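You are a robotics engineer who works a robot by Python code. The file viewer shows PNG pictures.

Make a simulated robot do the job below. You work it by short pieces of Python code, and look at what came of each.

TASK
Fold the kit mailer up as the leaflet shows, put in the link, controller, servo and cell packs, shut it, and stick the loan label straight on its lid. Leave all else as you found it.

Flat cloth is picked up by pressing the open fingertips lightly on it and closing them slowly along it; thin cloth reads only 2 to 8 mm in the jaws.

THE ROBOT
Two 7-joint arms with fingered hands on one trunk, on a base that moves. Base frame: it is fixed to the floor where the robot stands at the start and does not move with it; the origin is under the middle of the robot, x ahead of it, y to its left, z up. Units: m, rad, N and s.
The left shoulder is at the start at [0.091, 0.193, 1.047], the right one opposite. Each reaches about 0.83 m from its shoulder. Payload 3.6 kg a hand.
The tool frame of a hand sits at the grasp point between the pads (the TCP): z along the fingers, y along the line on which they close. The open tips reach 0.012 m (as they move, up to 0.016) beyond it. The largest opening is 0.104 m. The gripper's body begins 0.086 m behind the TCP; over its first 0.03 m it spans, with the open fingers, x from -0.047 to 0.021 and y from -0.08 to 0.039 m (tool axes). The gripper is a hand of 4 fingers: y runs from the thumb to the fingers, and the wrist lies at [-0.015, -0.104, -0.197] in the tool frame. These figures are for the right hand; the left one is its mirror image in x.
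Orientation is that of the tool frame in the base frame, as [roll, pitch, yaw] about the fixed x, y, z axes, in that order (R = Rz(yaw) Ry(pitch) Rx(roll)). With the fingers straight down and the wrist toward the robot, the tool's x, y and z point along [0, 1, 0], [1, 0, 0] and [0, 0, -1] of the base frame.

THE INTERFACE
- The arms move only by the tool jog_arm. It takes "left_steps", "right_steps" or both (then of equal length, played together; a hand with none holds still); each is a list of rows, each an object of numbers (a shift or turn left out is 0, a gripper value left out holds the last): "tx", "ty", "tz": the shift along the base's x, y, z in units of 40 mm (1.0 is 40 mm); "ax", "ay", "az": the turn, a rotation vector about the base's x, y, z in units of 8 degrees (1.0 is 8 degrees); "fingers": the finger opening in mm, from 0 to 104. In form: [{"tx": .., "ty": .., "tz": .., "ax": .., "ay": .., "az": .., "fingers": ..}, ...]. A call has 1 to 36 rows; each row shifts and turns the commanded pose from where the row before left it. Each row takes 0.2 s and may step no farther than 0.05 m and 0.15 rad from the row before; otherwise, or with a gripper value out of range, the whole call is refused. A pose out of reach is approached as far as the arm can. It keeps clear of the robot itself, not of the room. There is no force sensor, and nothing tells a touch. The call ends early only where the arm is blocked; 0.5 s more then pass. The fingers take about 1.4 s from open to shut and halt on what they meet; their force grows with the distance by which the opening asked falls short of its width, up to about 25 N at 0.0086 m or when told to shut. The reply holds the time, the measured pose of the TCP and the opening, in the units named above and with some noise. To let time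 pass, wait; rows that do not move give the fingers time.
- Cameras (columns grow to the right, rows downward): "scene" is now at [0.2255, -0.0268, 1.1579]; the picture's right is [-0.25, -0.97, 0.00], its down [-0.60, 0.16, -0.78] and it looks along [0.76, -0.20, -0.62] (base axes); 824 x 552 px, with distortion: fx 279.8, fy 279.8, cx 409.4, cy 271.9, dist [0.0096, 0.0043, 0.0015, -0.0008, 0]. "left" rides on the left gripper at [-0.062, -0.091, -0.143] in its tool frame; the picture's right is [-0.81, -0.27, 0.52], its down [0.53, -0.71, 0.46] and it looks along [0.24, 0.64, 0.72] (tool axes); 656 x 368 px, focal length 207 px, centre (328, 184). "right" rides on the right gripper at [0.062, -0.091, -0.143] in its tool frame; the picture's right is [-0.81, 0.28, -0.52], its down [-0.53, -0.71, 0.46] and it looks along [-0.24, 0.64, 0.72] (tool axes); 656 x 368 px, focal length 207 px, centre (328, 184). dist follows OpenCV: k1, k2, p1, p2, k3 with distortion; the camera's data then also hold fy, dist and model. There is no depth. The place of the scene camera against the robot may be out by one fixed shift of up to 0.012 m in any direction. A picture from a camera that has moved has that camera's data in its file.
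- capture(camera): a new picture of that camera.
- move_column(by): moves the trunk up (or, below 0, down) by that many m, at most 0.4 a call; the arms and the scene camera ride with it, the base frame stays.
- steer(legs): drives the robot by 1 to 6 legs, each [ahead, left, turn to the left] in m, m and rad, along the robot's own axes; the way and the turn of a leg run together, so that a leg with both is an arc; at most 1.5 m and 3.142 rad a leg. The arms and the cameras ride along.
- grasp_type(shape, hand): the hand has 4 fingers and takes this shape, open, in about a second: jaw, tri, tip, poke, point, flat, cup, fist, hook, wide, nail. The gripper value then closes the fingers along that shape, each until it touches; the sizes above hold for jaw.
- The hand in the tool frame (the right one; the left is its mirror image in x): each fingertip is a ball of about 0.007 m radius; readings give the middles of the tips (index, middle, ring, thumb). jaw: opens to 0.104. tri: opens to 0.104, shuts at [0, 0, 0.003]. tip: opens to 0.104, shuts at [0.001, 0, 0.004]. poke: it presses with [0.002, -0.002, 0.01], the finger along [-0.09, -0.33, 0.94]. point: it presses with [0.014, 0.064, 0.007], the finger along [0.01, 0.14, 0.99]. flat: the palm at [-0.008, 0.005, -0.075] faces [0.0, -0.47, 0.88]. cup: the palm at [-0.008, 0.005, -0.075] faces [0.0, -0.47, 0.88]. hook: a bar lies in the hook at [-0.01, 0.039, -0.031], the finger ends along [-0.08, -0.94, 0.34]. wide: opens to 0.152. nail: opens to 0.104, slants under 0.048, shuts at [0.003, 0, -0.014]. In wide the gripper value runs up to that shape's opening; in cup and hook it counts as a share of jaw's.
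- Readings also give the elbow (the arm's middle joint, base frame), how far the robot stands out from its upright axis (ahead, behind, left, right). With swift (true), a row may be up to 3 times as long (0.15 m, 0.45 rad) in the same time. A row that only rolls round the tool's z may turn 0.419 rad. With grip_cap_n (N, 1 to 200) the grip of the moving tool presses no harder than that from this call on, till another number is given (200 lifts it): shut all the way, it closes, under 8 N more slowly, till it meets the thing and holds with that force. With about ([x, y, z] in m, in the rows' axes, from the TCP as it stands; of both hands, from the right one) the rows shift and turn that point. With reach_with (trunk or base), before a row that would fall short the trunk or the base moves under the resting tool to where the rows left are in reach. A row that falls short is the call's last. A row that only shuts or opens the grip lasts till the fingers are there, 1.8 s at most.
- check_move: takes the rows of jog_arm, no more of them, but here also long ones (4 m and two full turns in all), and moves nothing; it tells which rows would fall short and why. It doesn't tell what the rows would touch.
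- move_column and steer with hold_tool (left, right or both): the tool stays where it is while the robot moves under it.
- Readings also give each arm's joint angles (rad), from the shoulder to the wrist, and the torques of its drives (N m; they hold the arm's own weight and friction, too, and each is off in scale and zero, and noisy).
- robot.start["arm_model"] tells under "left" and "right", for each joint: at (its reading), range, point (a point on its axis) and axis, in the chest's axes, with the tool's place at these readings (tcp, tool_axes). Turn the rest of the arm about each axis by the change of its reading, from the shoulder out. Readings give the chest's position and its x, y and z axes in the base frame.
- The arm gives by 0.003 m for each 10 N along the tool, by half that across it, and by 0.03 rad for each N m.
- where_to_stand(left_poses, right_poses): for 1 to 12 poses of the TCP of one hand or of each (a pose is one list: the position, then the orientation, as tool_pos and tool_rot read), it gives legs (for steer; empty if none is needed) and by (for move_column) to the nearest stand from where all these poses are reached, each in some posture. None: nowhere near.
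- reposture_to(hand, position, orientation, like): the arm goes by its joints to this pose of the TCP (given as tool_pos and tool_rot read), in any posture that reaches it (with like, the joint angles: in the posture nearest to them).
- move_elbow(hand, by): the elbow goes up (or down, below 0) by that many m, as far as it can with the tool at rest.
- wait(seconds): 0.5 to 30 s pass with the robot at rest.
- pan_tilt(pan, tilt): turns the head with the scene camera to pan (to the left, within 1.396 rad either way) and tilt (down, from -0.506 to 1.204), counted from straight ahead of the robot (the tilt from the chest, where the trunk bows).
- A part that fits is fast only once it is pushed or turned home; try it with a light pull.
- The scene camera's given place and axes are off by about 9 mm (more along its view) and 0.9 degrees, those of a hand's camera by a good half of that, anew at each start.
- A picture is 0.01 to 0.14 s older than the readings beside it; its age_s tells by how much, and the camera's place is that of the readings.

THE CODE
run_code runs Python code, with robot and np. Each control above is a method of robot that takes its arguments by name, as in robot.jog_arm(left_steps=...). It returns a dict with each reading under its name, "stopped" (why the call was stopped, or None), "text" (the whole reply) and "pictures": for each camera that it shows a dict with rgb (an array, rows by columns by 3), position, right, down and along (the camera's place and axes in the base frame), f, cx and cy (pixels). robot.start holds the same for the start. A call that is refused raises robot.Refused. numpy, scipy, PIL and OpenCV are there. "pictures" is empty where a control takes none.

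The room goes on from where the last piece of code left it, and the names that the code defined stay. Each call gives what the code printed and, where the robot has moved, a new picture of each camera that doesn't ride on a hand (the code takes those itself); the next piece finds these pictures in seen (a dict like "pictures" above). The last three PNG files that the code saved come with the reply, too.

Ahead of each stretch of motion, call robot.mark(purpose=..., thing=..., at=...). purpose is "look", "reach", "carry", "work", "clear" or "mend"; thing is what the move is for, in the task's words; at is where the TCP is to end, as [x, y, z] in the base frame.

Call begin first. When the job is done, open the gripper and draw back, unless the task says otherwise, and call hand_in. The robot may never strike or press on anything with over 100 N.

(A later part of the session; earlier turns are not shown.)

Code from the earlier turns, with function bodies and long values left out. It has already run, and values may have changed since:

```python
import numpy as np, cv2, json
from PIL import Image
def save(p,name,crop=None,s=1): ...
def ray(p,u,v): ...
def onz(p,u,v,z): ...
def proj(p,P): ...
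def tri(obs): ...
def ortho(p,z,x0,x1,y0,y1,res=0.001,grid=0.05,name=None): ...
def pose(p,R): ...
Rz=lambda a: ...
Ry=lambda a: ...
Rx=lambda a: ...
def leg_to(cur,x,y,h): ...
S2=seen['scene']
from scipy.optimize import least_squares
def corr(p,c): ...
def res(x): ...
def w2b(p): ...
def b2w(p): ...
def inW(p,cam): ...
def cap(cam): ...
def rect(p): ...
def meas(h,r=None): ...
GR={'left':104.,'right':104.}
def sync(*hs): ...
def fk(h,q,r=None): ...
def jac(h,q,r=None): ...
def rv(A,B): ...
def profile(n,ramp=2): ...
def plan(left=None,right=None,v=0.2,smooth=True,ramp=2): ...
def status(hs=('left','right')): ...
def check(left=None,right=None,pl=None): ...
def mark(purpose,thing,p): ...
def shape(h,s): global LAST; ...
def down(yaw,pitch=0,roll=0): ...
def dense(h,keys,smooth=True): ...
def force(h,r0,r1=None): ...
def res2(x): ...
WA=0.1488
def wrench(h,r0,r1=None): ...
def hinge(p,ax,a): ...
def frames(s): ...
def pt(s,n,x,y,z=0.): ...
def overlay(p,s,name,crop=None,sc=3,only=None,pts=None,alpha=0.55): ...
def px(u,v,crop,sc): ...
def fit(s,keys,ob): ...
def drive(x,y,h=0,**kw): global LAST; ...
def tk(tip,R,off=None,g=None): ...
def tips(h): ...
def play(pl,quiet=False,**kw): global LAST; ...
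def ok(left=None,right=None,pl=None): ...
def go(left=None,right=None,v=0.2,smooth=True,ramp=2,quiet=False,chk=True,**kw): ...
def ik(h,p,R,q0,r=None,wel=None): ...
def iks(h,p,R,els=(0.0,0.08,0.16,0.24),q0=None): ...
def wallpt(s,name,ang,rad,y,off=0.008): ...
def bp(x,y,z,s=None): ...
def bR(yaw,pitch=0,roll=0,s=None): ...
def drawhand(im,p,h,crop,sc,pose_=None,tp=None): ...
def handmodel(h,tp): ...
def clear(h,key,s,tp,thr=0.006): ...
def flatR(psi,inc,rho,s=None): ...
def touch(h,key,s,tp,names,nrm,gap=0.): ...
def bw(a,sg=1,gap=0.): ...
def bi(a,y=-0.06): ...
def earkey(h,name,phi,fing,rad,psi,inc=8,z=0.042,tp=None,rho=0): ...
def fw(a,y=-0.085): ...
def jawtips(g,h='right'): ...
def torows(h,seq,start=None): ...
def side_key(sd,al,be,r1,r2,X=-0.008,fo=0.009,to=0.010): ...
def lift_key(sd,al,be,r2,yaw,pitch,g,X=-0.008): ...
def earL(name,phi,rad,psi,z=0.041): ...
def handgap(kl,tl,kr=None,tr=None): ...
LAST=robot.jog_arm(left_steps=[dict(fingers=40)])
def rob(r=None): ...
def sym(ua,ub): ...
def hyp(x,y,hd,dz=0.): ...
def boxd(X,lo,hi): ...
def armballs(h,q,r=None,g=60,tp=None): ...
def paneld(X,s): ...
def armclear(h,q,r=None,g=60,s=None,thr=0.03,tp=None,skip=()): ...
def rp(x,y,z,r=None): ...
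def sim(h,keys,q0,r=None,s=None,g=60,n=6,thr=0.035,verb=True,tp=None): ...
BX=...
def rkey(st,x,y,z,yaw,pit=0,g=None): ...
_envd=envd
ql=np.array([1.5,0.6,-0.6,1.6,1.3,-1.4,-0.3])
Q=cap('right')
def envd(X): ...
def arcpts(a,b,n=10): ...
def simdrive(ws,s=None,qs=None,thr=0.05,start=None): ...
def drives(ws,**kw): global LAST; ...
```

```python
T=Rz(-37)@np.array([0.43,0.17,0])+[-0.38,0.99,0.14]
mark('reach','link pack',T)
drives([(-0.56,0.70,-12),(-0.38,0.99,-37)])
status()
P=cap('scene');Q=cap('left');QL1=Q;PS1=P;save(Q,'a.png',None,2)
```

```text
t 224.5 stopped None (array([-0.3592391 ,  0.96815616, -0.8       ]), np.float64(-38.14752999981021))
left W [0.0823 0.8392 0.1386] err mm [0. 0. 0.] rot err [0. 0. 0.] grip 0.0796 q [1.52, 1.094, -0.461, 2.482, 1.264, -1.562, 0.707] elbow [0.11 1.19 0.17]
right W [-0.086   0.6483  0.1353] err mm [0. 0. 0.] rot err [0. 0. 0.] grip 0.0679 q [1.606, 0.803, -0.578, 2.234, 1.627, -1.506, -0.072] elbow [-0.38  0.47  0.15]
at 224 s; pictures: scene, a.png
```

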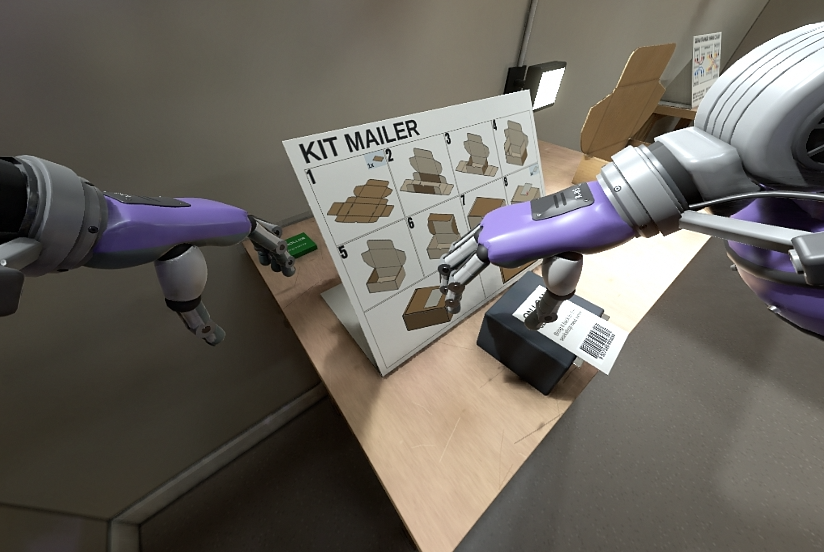

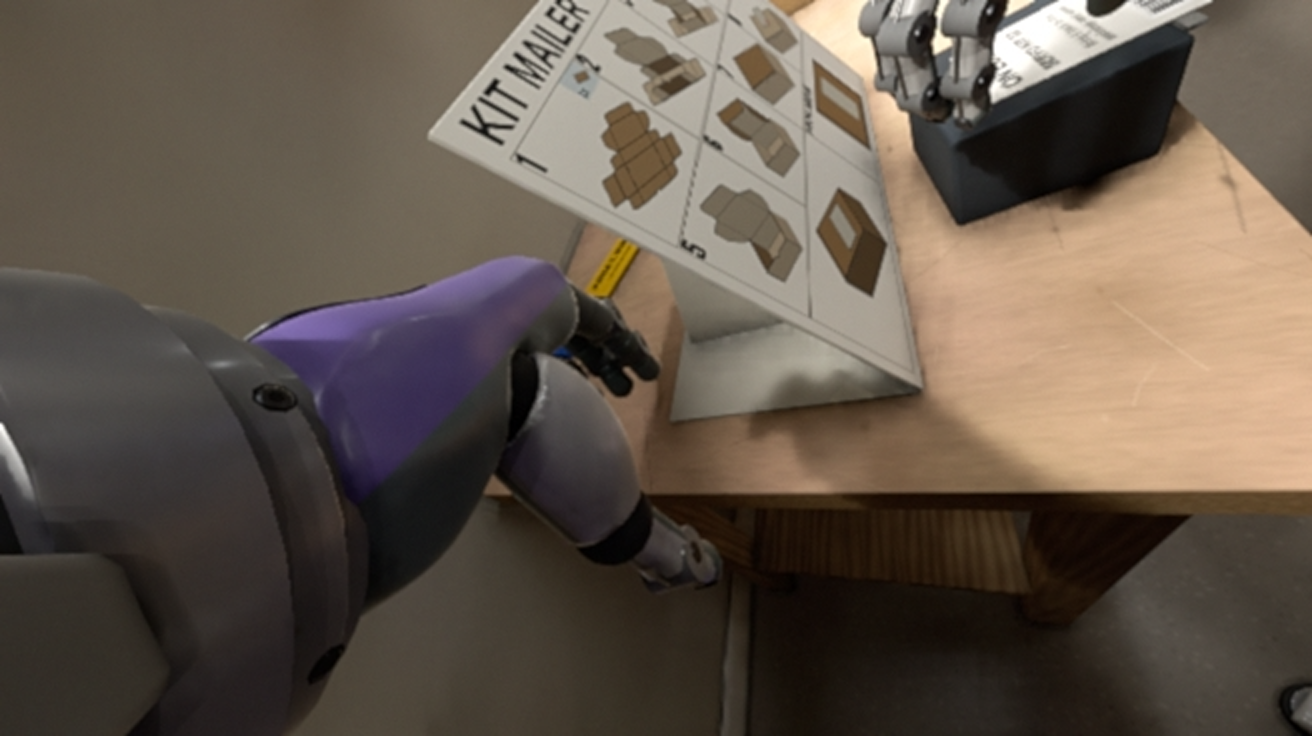

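```python
def lines(p,segs,name,crop=None,sc=2):
    im=p['rgb'];crop=crop or (0,0,im.shape[1],im.shape[0])
    im=cv2.resize(np.ascontiguousarray(im[crop[1]:crop[3],crop[0]:crop[2]]),None,fx=sc,fy=sc,interpolation=cv2.INTER_CUBIC)
    for sg in segs:
        sg=np.array(sg,float);X=np.concatenate([np.linspace(a,b,8) for a,b in zip(sg[:-1],sg[1:])])
        X=X[(X-p['position'])@np.array(p['along'])>0.02]
        if len(X)<2: continue
        U=np.array([(np.array(proj(p,x))-crop[:2]+0.5)*sc-0.5 for x in X])
        cv2.polylines(im,[np.clip(U*16,-1e6,1e6).astype(np.int32)],False,(255,0,255),1,cv2.LINE_AA,4)
    Image.fromarray(im).save(name)
ENV=[[(-0.011,0.749,0),(0.135,0.749,0.257),(0.135,0.326,0.257),(-0.011,0.326,0),(-0.011,0.749,0),(0.16,0.749,0)],[(-0.19,0.4,0),(-0.19,0.81,0),(0.417,0.81,0)]]
lines(P,ENV,'a.png',(220,70,680,552),2.5);lines(Q,ENV,'b.png',(200,0,656,300),3)
Qr=cap('right');QR1=Qr;save(Qr,'c.png',None,2)
```

```text
at 224 s; pictures: a.png, b.png, c.png
```

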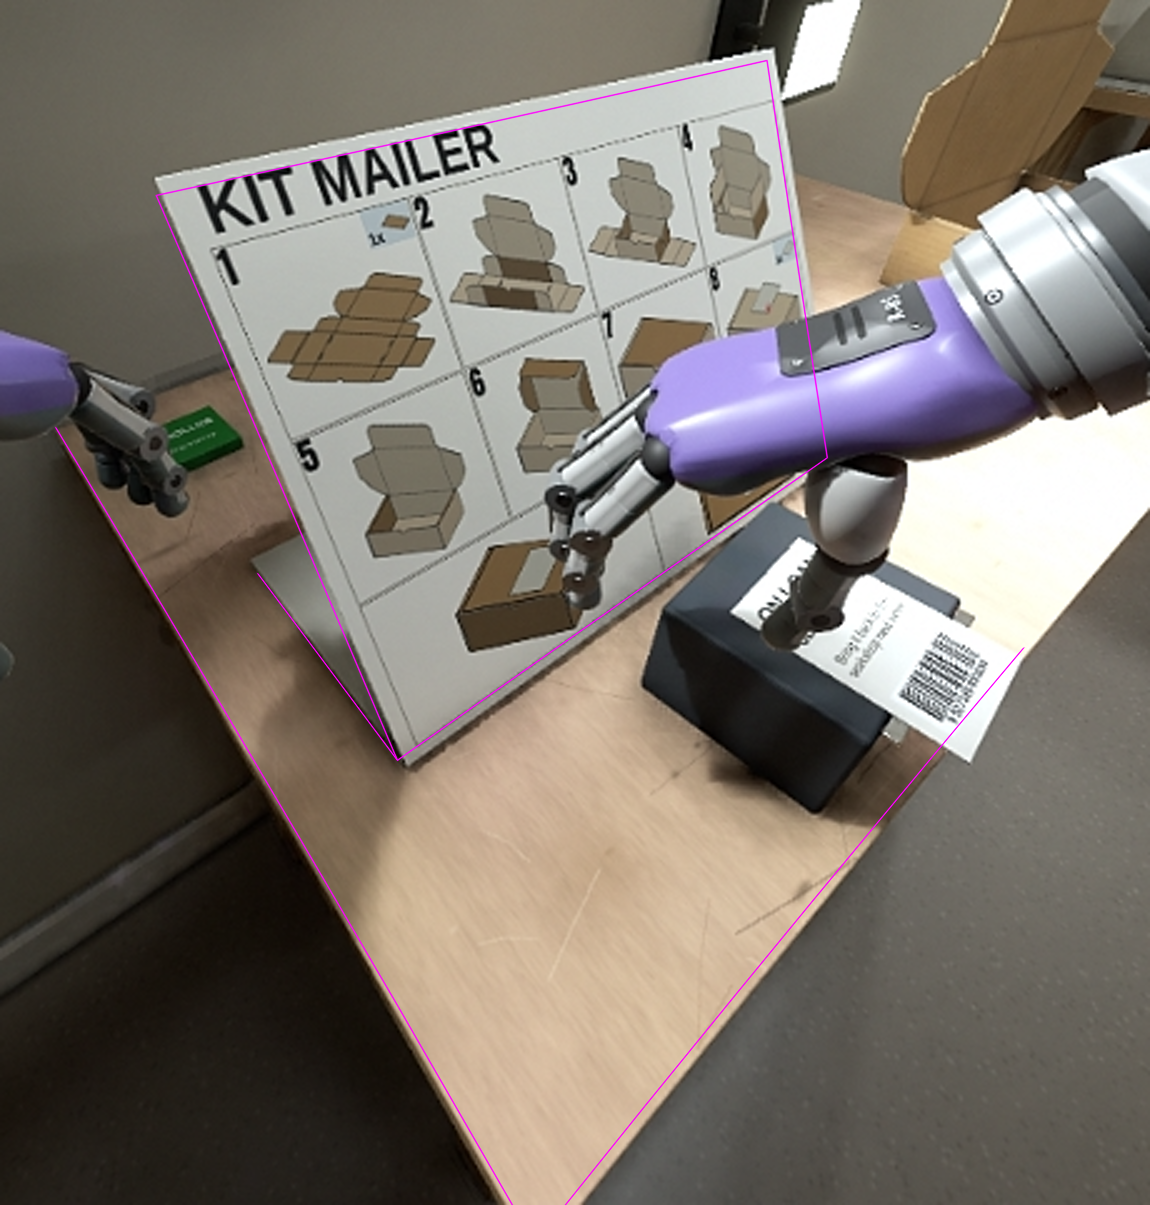

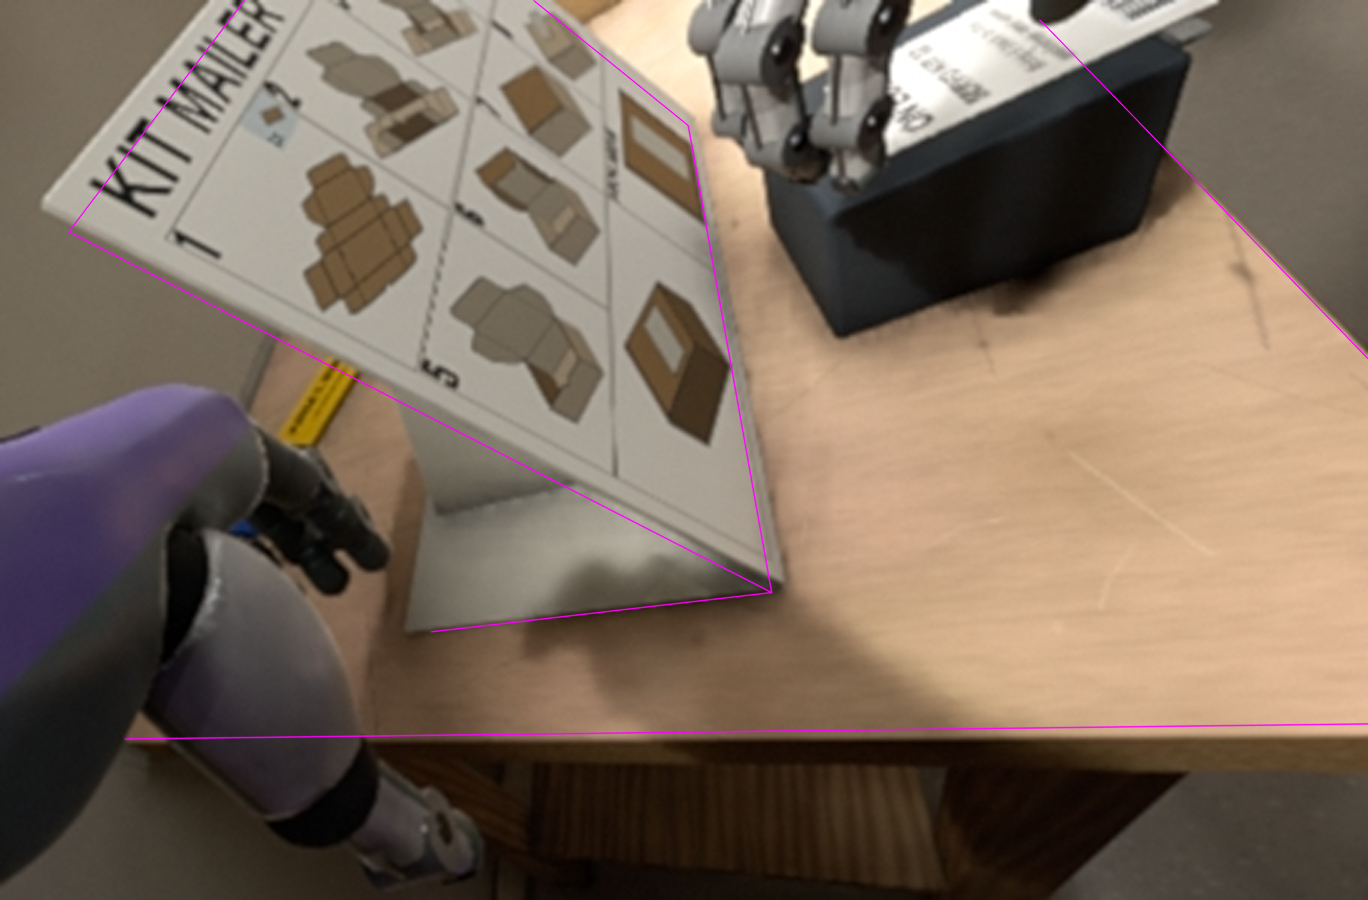

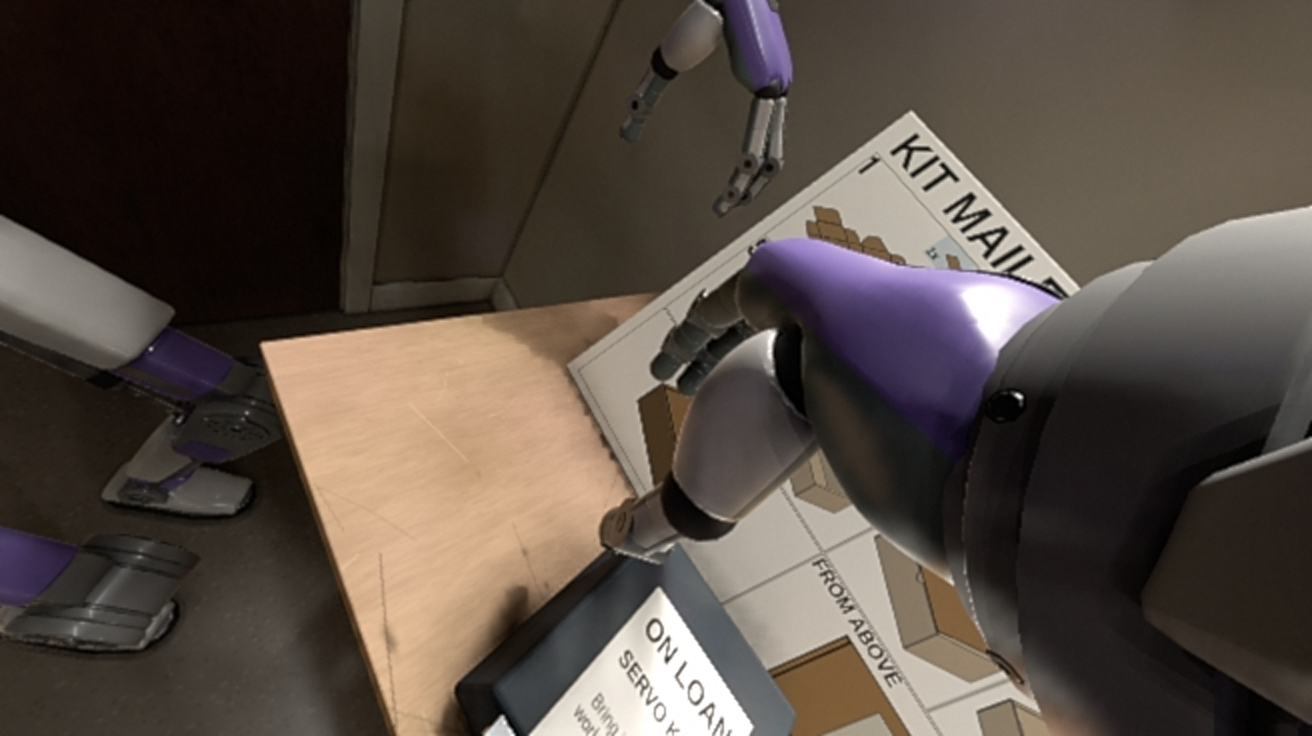

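```python
ca=(220,70,680,552);cb=(200,0,656,300)
A_=lambda u,v:(P,*px(u,v,ca,2.5));B_=lambda u,v:(Q,*px(u,v,cb,3));C_=lambda u,v:(Qr,u/2-0.25,v/2-0.25)
print('leaflet TL',tri([A_(156,179),B_(42,204),C_(911,112)]))
print('leaflet BL',tri([A_(405,762),B_(783,581),C_(568,368)]))
print('foot',tri([A_(251,563),B_(407,631)]))
print('strut foot',onz(Q,*px(438,513,cb,3),0.003),onz(Q,*px(570,485,cb,3),0.003))
print('disp',tri([A_(644,683),B_(840,336)]),tri([A_(819,812),B_(1136,230)]))
print('label far left',tri([A_(732,610),C_(660,590)]))
print('label near left',tri([A_(970,761),B_(1217,2)]))
ortho(P,0.015,0.18,0.42,0.58,0.82,res=0.0004,grid=0.02,name='a.png')
save(P,'b.png',(470,260,640,400),7)
save(P,'c.png',(270,215,330,270),14)
```

```text
leaflet TL (array([0.136 , 0.747 , 0.2641]), [0.0015, 0.0014, 0.0003])
leaflet BL (array([-0.0153,  0.7451,  0.0008]), [0.0013, 0.0009, 0.0011])
foot (array([ 0.1777,  0.7461, -0.0044]), [0.002, 0.002])
strut foot [0.16540227 0.66402575 0.003     ] [0.07774536 0.66591759 0.003     ]
disp (array([-0.061 ,  0.605 , -0.0016]), [0.0005, 0.0005]) (array([-0.1687,  0.5909, -0.0032]), [0.0003, 0.0003])
label far left (array([-0.0839,  0.5822,  0.0737]), [0.0007, 0.0007])
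label near left (array([-0.1977,  0.5451,  0.0521]), [0.0049, 0.0049])
at 224 s; pictures: a.png, b.png, c.png
```

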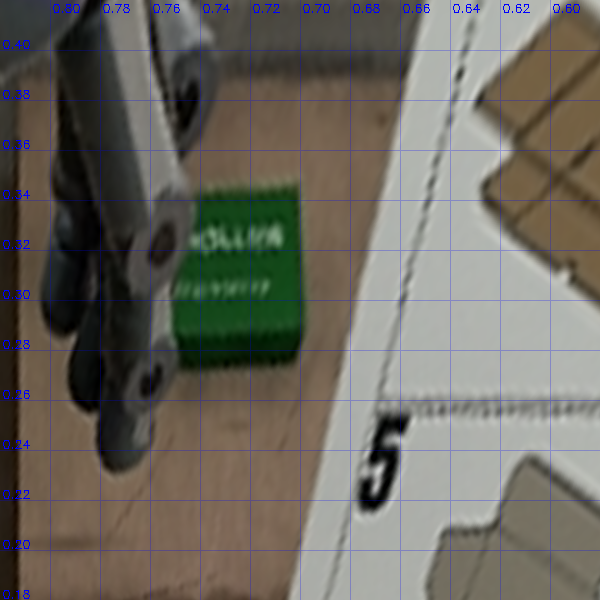

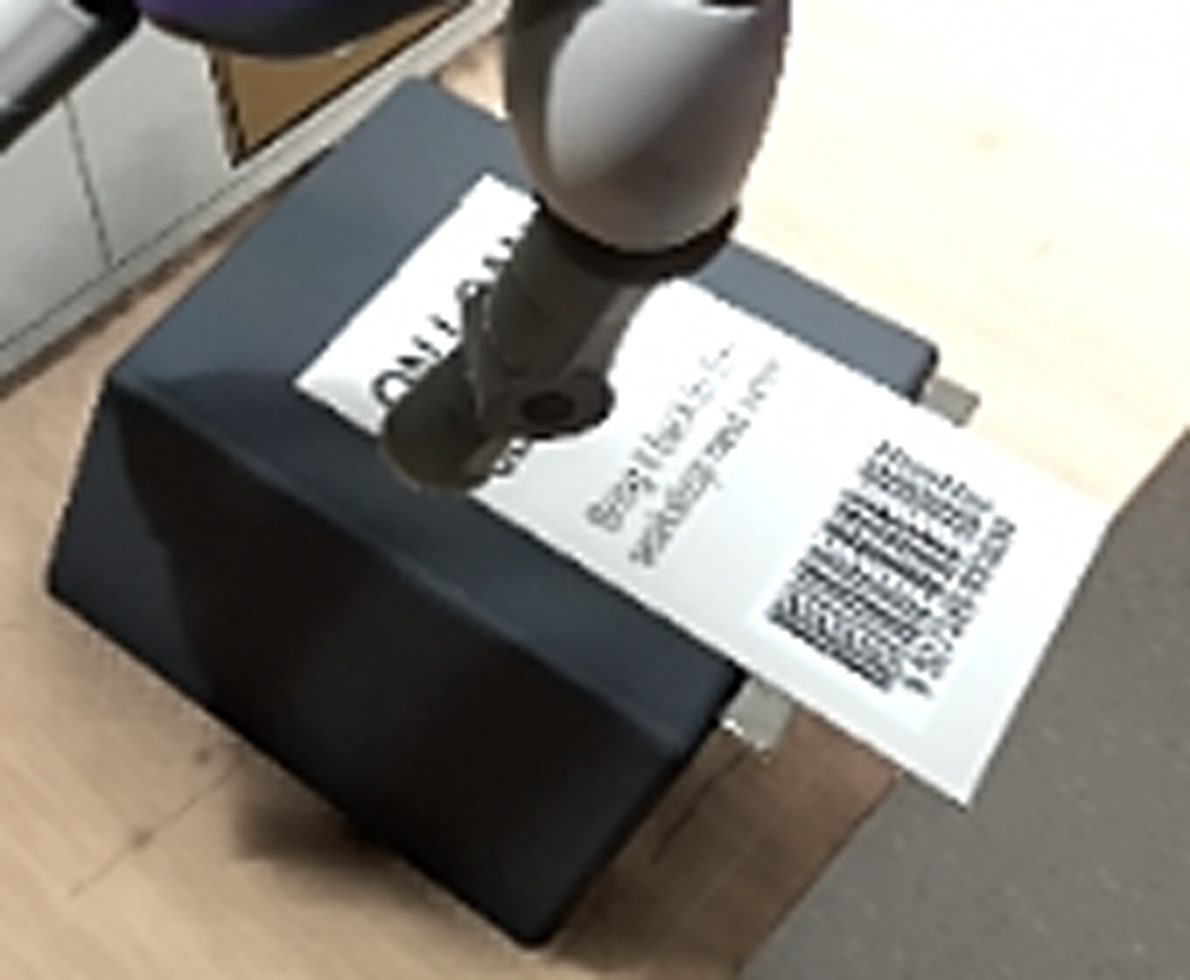

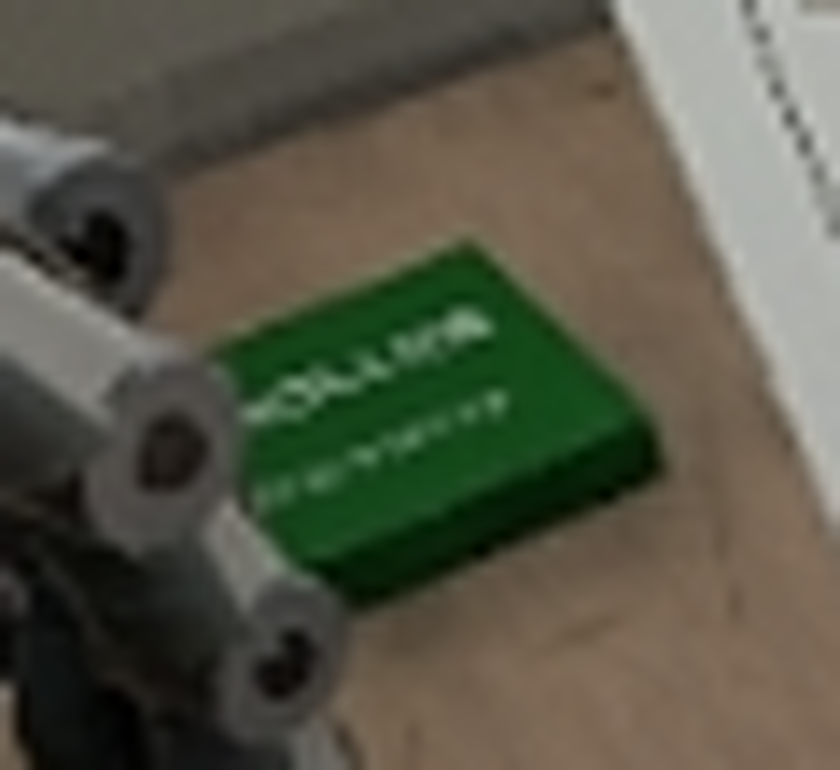

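```python
o,d=ray(Q,*px(398,405,cb,3));print('strut edge',(o+d*(0.665-o[1])/d[1]).round(3))
LA=np.degrees(np.arctan2(0.151,0.263))
def envd(X):
    Y=(X-[-0.015,0,0])@Ry(LA);Z=(X-[0.166,0,0])@Ry(-20)
    return {'leaflet':boxd(Y,[0,0.324,0],[0.005,0.748,0.304]),'foot':boxd(X,[-0.011,0.326,0],[0.178,0.749,0.003]),
     'strut':boxd(Z,[-0.03,0.40,0],[0,0.666,0.19]),'disp':boxd(X,[-0.19,0.46,0],[-0.05,0.61,0.075]),
     'table':boxd(X,[-0.19,-0.267,-0.03],[0.417,0.812,0]),'wall':0.42-X[:,0],'lamp':boxd(X,[0.316,-0.14,0.15],[0.42,0.013,0.25]),
     'lwall':1.39-X[:,1],'handle':boxd(X,[-0.18,1.33,0.1],[0.02,1.4,0.3])}
q0=np.array(LAST['left_joint angles'])
for st in[(-0.22,1.0,-56),(-0.19,1.01,-60),(-0.16,1.01,-63),(-0.19,1.0,-66)]:
    r_=hyp(*st);print('==',st)
    a=(*rob()[0][:2],rob()[1]);qq=sim('left',[rkey(a,0.47,0.25,0.11,-10,0,90)],q0,None,None)
    simdrive([st],None,{'left':qq})
    print(fk('left',qq,r_)[0].round(3))
    sim('left',[((0.335,0.60,0.06),down(-75),90),((0.335,0.60,0.014),down(-75),60),((0.317,0.737,0.03),down(-10),60),((0.317,0.737,0.013),down(-5),60),((0.30,0.50,0.05),down(-22),60),((0.29,0.48,0.013),down(-22),70)],qq,r_,None)
```

```text
strut edge [0.138 0.665 0.097]
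== (-0.22, 1.0, -56)
[0.165 0.874 0.11 ] q [ 1.41  1.21 -0.46  2.3   1.18 -1.52  0.69] err 0.000 el [0.09 1.22 0.18] {}
(-0.22, 1.0, -56) {'r.disp': (46, 'T0'), 'knee': (28, ''), 'back': (67, ''), 'l.leaflet': (47, 'cam')}
[0.25 0.75 0.11]
[0.335 0.6   0.06 ] q [ 1.64  0.77 -0.69  1.56  1.02 -1.37  0.18] err 0.000 el [0.28 0.97 0.15] {'leaflet:cam': 28, 'wall:R3': 34}
[0.335 0.6   0.014] q [ 1.55  0.77 -0.71  1.55  0.98 -1.27  0.17] err 0.000 el [0.27 0.98 0.13] {'wall:R3': 35}
[0.317 0.737 0.03 ] q [ 1.35  0.88 -0.61  2.11  0.53 -2.    1.39] err 0.000 el [0.27 1.03 0.11] {'wall:R3': 28}
[0.317 0.737 0.013] q [ 1.36  0.88 -0.68  2.08  0.51 -2.01  1.49] err 0.000 el [0.27 1.03 0.11] {}
[0.3  0.5  0.05] q [ 1.83  0.3  -0.9   1.21  0.4  -1.69  1.13] err 0.000 el [0.21 0.83 0.16] {'leaflet:wrist': 25, 'leaflet:egg': 19}
[0.29  0.48  0.013] q [ 1.8   0.23 -0.94  1.09  0.36 -1.6   1.16] err 0.000 el [0.19 0.82 0.15] {'leaflet:egg': 20, 'strut:egg': 32}
== (-0.19, 1.01, -60)
[0.165 0.874 0.11 ] q [ 1.41  1.21 -0.46  2.3   1.18 -1.52  0.69] err 0.000 el [0.09 1.22 0.18] {}
(-0.19, 1.01, -60) {'r.disp': (46, 'T0'), 'knee': (23, ''), 'back': (55, ''), 'l.leaflet': (37, 'cam'), 'l.wall': (29, 'elbow')}
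[0.262 0.728 0.11 ]
[0.335 0.6   0.06 ] q [ 1.58  0.85 -0.66  1.69  1.01 -1.39  0.29] err 0.000 el [0.31 0.97 0.14] {'leaflet:cam': 30, 'wall:elbow': 30, 'wall:R3': 34}
[0.335 0.6   0.014] q [ 1.48  0.85 -0.68  1.68  0.96 -1.29  0.29] err 0.000 el [0.3  0.98 0.13] {'wall:R3': 35}
[0.317 0.737 0.03 ] q [ 1.42  1.01 -0.74  2.2   0.64 -2.01  1.59] err 0.000 el [0.31 1.03 0.14] {'wall:R3': 28}
[0.317 0.737 0.013] q [ 1.46  1.01 -0.84  2.17  0.64 -2.01  1.71] err 0.000 el [0.31 1.02 0.14] {}
[0.3  0.5  0.05] q [ 1.87  0.4  -1.03  1.32  0.52 -1.73  1.28] err 0.000 el [0.25 0.83 0.17] {'leaflet:wrist': 23}
[0.29  0.48  0.013] q [ 1.84  0.33 -1.07  1.21  0.48 -1.64  1.3 ] err 0.000 el [0.23 0.82 0.16] {'leaflet:wrist': 23}
== (-0.16, 1.01, -63)
[0.165 0.874 0.11 ] q [ 1.41  1.21 -0.46  2.3   1.18 -1.52  0.69] err 0.000 el [0.09 1.22 0.18] {}
(-0.16, 1.01, -63) {'r.disp': (46, 'T0'), 'knee': (14, ''), 'back': (55, ''), 'l.leaflet': (34, 'cam'), 'l.wall': (-4, 'elbow'), 'r.leaflet': (48, 'R0')}
[0.276 0.705 0.11 ]
[0.335 0.6   0.06 ] q [ 1.52  0.92 -0.64  1.83  1.   -1.41  0.4 ] err 0.000 el [0.34 0.97 0.14] {'wall:elbow': -3}
[0.335 0.6   0.014] q [ 1.42  0.93 -0.66  1.82  0.94 -1.31  0.4 ] err 0.000 el [0.34 0.98 0.13] {'wall:elbow': 10}
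[0.317 0.737 0.03 ] q [ 1.52  1.11 -0.9   2.3   0.75 -2.01  1.78] err 0.000 el [0.35 1.02 0.17] {'wall:elbow': -2}
[0.317 0.737 0.013] q [ 1.58  1.1  -1.03  2.27  0.75 -2.01  1.91] err 0.000 el [0.35 1.01 0.17] {'wall:elbow': -2}
[0.3  0.5  0.05] q [ 1.92  0.5  -1.16  1.44  0.64 -1.76  1.43] err 0.000 el [0.29 0.82 0.19] {'wall:elbow': 2, 'leaflet:wrist': 23}
[0.29  0.48  0.013] q [ 1.88  0.43 -1.2   1.34  0.59 -1.69  1.45] err 0.000 el [0.27 0.81 0.17] {'leaflet:wrist': 23}
== (-0.19, 1.0, -66)
[0.165 0.874 0.11 ] q [ 1.41  1.21 -0.46  2.3   1.18 -1.52  0.69] err 0.000 el [0.09 1.22 0.18] {}
(-0.19, 1.0, -66) {'r.disp': (46, 'T0'), 'knee': (29, ''), 'back': (64, ''), 'l.leaflet': (-14, 'cam'), 'l.wall': (25, 'elbow')}
[0.23  0.672 0.11 ]
[0.335 0.6   0.06 ] q [ 1.44  1.06 -0.56  1.8   1.08 -1.35  0.34] err 0.000 el [0.32 0.98 0.16] {'leaflet:cam': -1, 'wall:elbow': 26}
[0.335 0.6   0.014] q [ 1.34  1.06 -0.58  1.79  1.03 -1.24  0.34] err 0.000 el [0.32 0.99 0.14] {'wall:elbow': 33, 'wall:R3': 35}
[0.317 0.737 0.03 ] q [ 1.15  1.19 -0.47  2.3   0.7  -1.97  1.63] err 0.000 el [0.32 1.03 0.15] {'wall:R3': 28}
[0.317 0.737 0.013] q [ 1.14  1.15 -0.52  2.27  0.65 -2.01  1.71] err 0.000 el [0.31 1.02 0.14] {}
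[0.3  0.5  0.05] q [ 1.76  0.57 -0.89  1.49  0.48 -1.82  1.27] err 0.000 el [0.26 0.82 0.15] {'leaflet:wrist': 23}
[0.29  0.48  0.013] q [ 1.73  0.51 -0.93  1.4   0.44 -1.73  1.3 ] err 0.000 el [0.25 0.81 0.14] {'leaflet:wrist': 23}
at 224 s; pictures: none, as the robot has not moved
```

```python
a=(*rob()[0][:2],rob()[1])
k=rkey(a,0.47,0.255,0.10,-12,0,90)
mark('reach','servo pack',k[0])
go(left=[k],v=0.2)
Q=cap('left');QL2=Q;save(Q,'a.png',(200,40,500,340),4)
P=cap('scene');PS2=P;save(P,'b.png',(200,160,360,300),6)
```

```text
t 225.7 rows 4
left W [0.1688 0.8797 0.1   ] err mm [ 0.9  1.3 -0. ] rot err [-0.1  0.  -0.2] grip 0.0889 q [1.349, 1.239, -0.44, 2.285, 1.192, -1.452, 0.634] elbow [0.08 1.24 0.18]
at 226 s; pictures: scene, a.png, b.png
```

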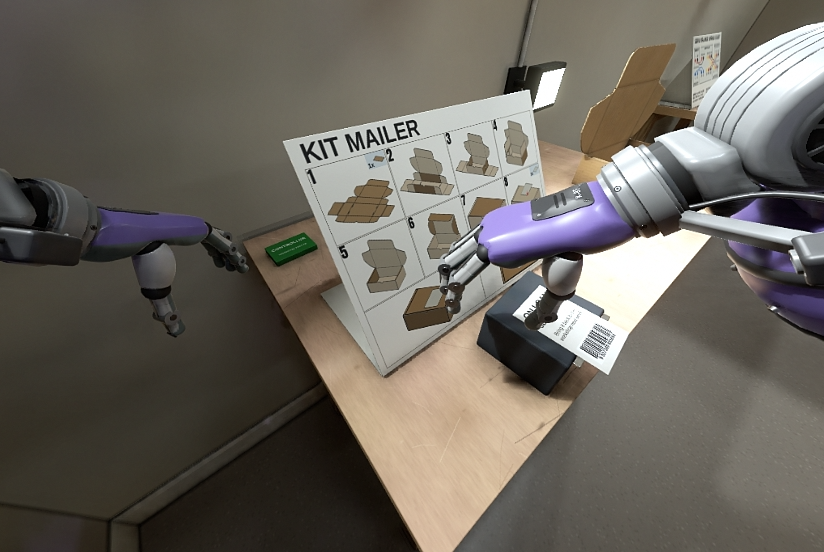

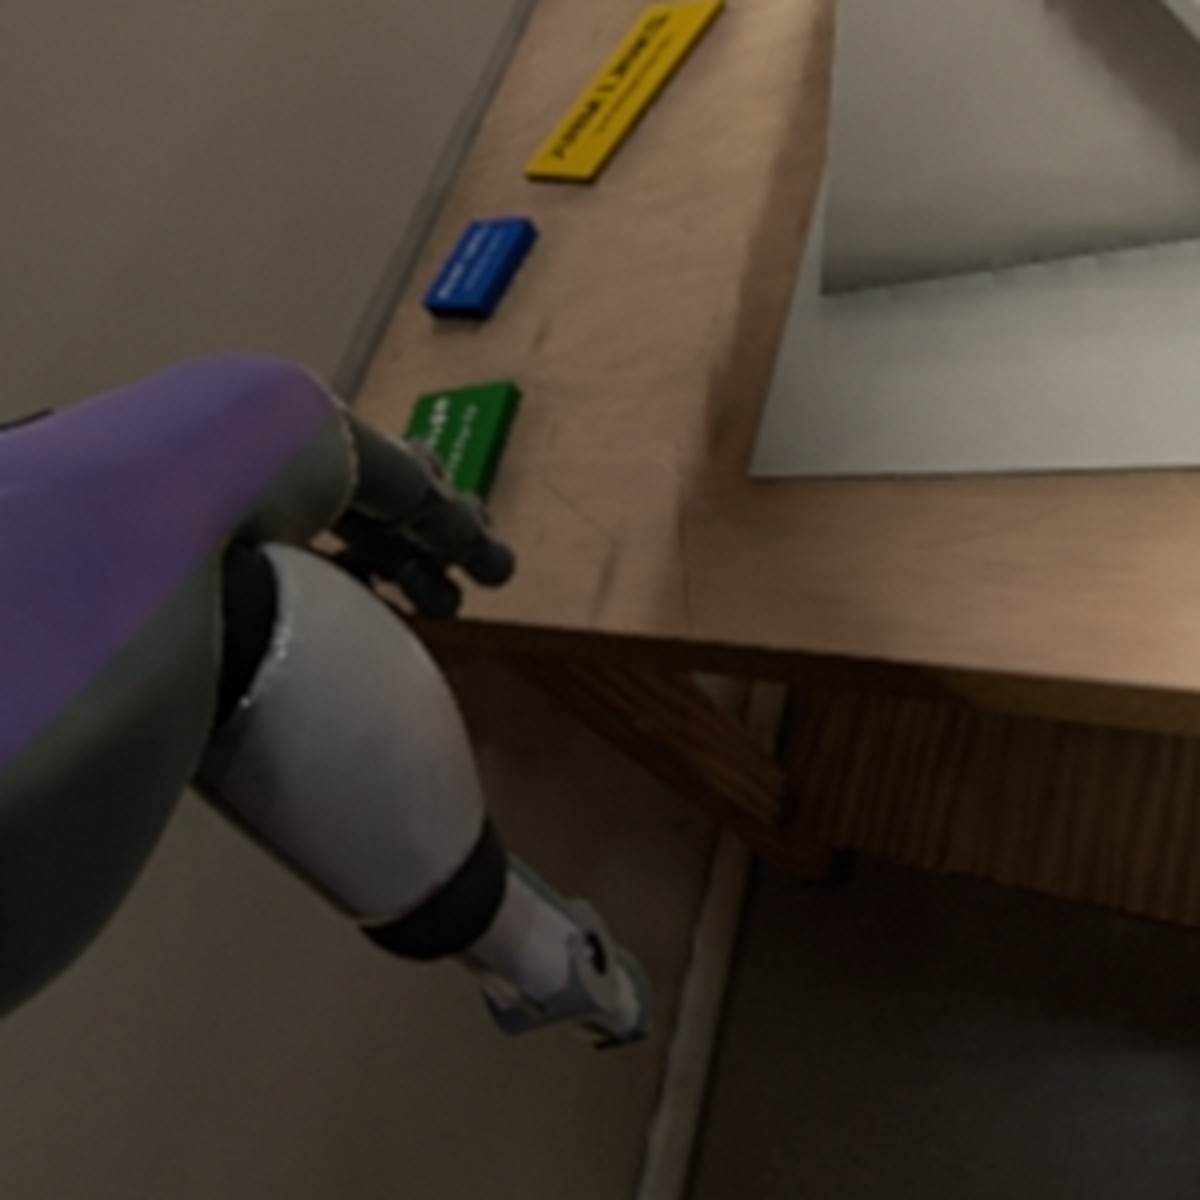

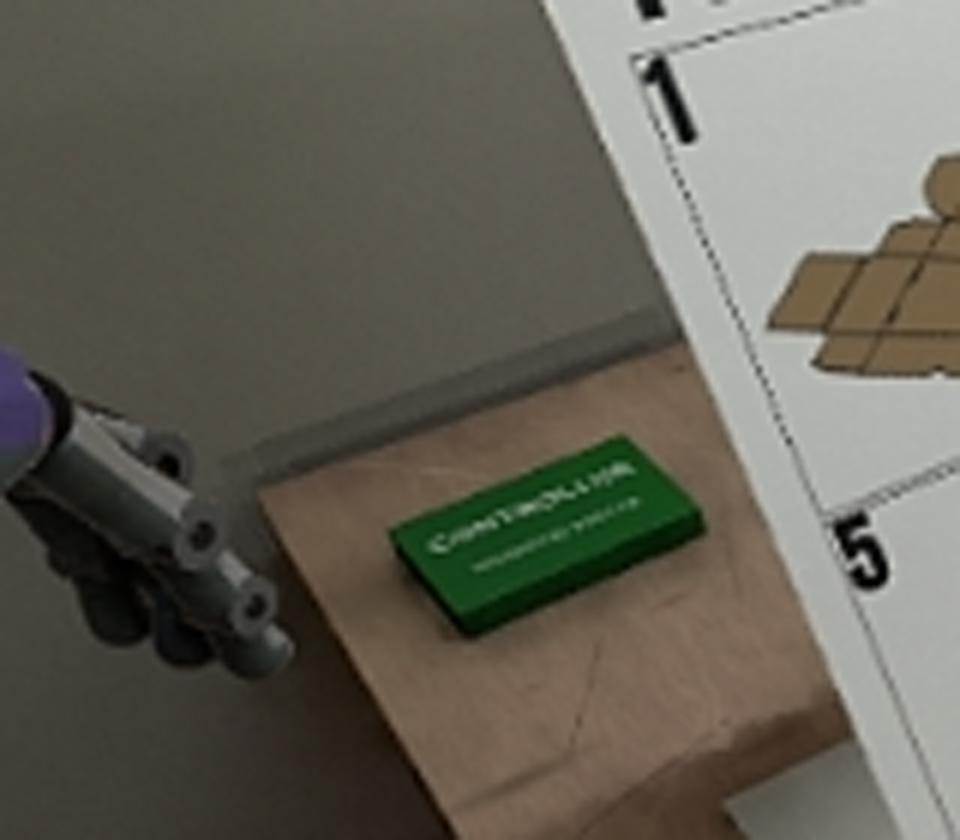

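```python
def pkpt(k,sl,sw,top): return Rz(k['a'])@np.array([sl*k['L']/2,sw*k['W']/2,top*k['H']])+[k['x'],k['y'],k.get('z',0)]
def pkfit(k,ob,keys=('x','y','a','L','W','H')):
    def f(x):
        t=dict(k,**dict(zip(keys,x)));return np.concatenate([proj(p,pkpt(t,*c))-np.array(uv) for c,(p,*uv) in ob])
    so=least_squares(f,[k[n] for n in keys],x_scale=[1 if n=='a' else 0.001 for n in keys])
    print({n:round(float(v),4) for n,v in zip(keys,so.x)},so.fun.round(1).tolist());return dict(k,**dict(zip(keys,map(float,so.x))))
def pksegs(k):
    c=[(1,1),(1,-1),(-1,-1),(-1,1),(1,1)];return [[pkpt(k,a,b,1) for a,b in c],[pkpt(k,a,b,0) for a,b in c]]+[[pkpt(k,a,b,0),pkpt(k,a,b,1)] for a,b in c[:4]]
A_=lambda u,v:(QL2,*px(u,v,(200,40),4));B_=lambda u,v:(PS2,*px(u,v,(200,160),6))
oY=[((1,-1,1),A_(525,174)),((1,1,1),A_(590,177)),((1,1,0),A_(593,184)),((-1,-1,1),A_(648,5)),((-1,1,1),A_(722,-1))]
oB=[((1,-1,1),A_(423,303)),((1,1,1),A_(478,308)),((1,1,0),A_(487,320)),((1,-1,0),A_(434,318)),((-1,-1,1),A_(470,222)),((-1,1,1),A_(527,217)),((-1,1,0),A_(538,234))]
oG=[((1,-1,1),B_(389,529)),((-1,-1,1),B_(621,434)),((-1,1,1),B_(702,510)),((1,1,1),B_(463,615)),((-1,1,0),B_(707,534)),((1,1,0),B_(471,640))]
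PY=pkfit(dict(x=0.29,y=0.47,a=70,L=0.125,W=0.058,H=0.01),oY)
PB=pkfit(dict(x=0.335,y=0.6,a=70,L=0.07,W=0.05,H=0.02),oB)
PG=pkfit(dict(x=0.317,y=0.737,a=88,L=0.075,W=0.058,H=0.012),oG)
lines(QL2,pksegs(PY)+pksegs(PB)+pksegs(PG),'a.png',(270,20,410,190),7)
S2w=inW(S2,'scene');lines(S2w,pksegs(PY),'b.png',(200,170,320,220),10)
```

```text
{'x': 0.3044, 'y': 0.488, 'a': 69.1892, 'L': 0.129, 'W': 0.0533, 'H': 0.0048} [-0.2, -0.0, -0.2, -0.1, 0.1, -0.0, 0.3, 0.7, 0.0, -0.5]
{'x': 0.3548, 'y': 0.6112, 'a': 78.8202, 'L': 0.0586, 'W': 0.0431, 'H': 0.011} [-0.3, 0.4, -0.4, -0.8, 0.2, -0.1, -0.1, 0.1, 0.4, 0.2, 0.2, 0.2, 0.0, -0.1]
{'x': 0.3207, 'y': 0.7396, 'a': 93.3402, 'L': 0.0828, 'W': 0.0589, 'H': 0.0102} [0.0, -0.1, 0.0, 0.0, -0.1, -0.0, -0.2, 0.1, 0.1, -0.1, 0.2, -0.0]
at 226 s; pictures: a.png, b.png
```

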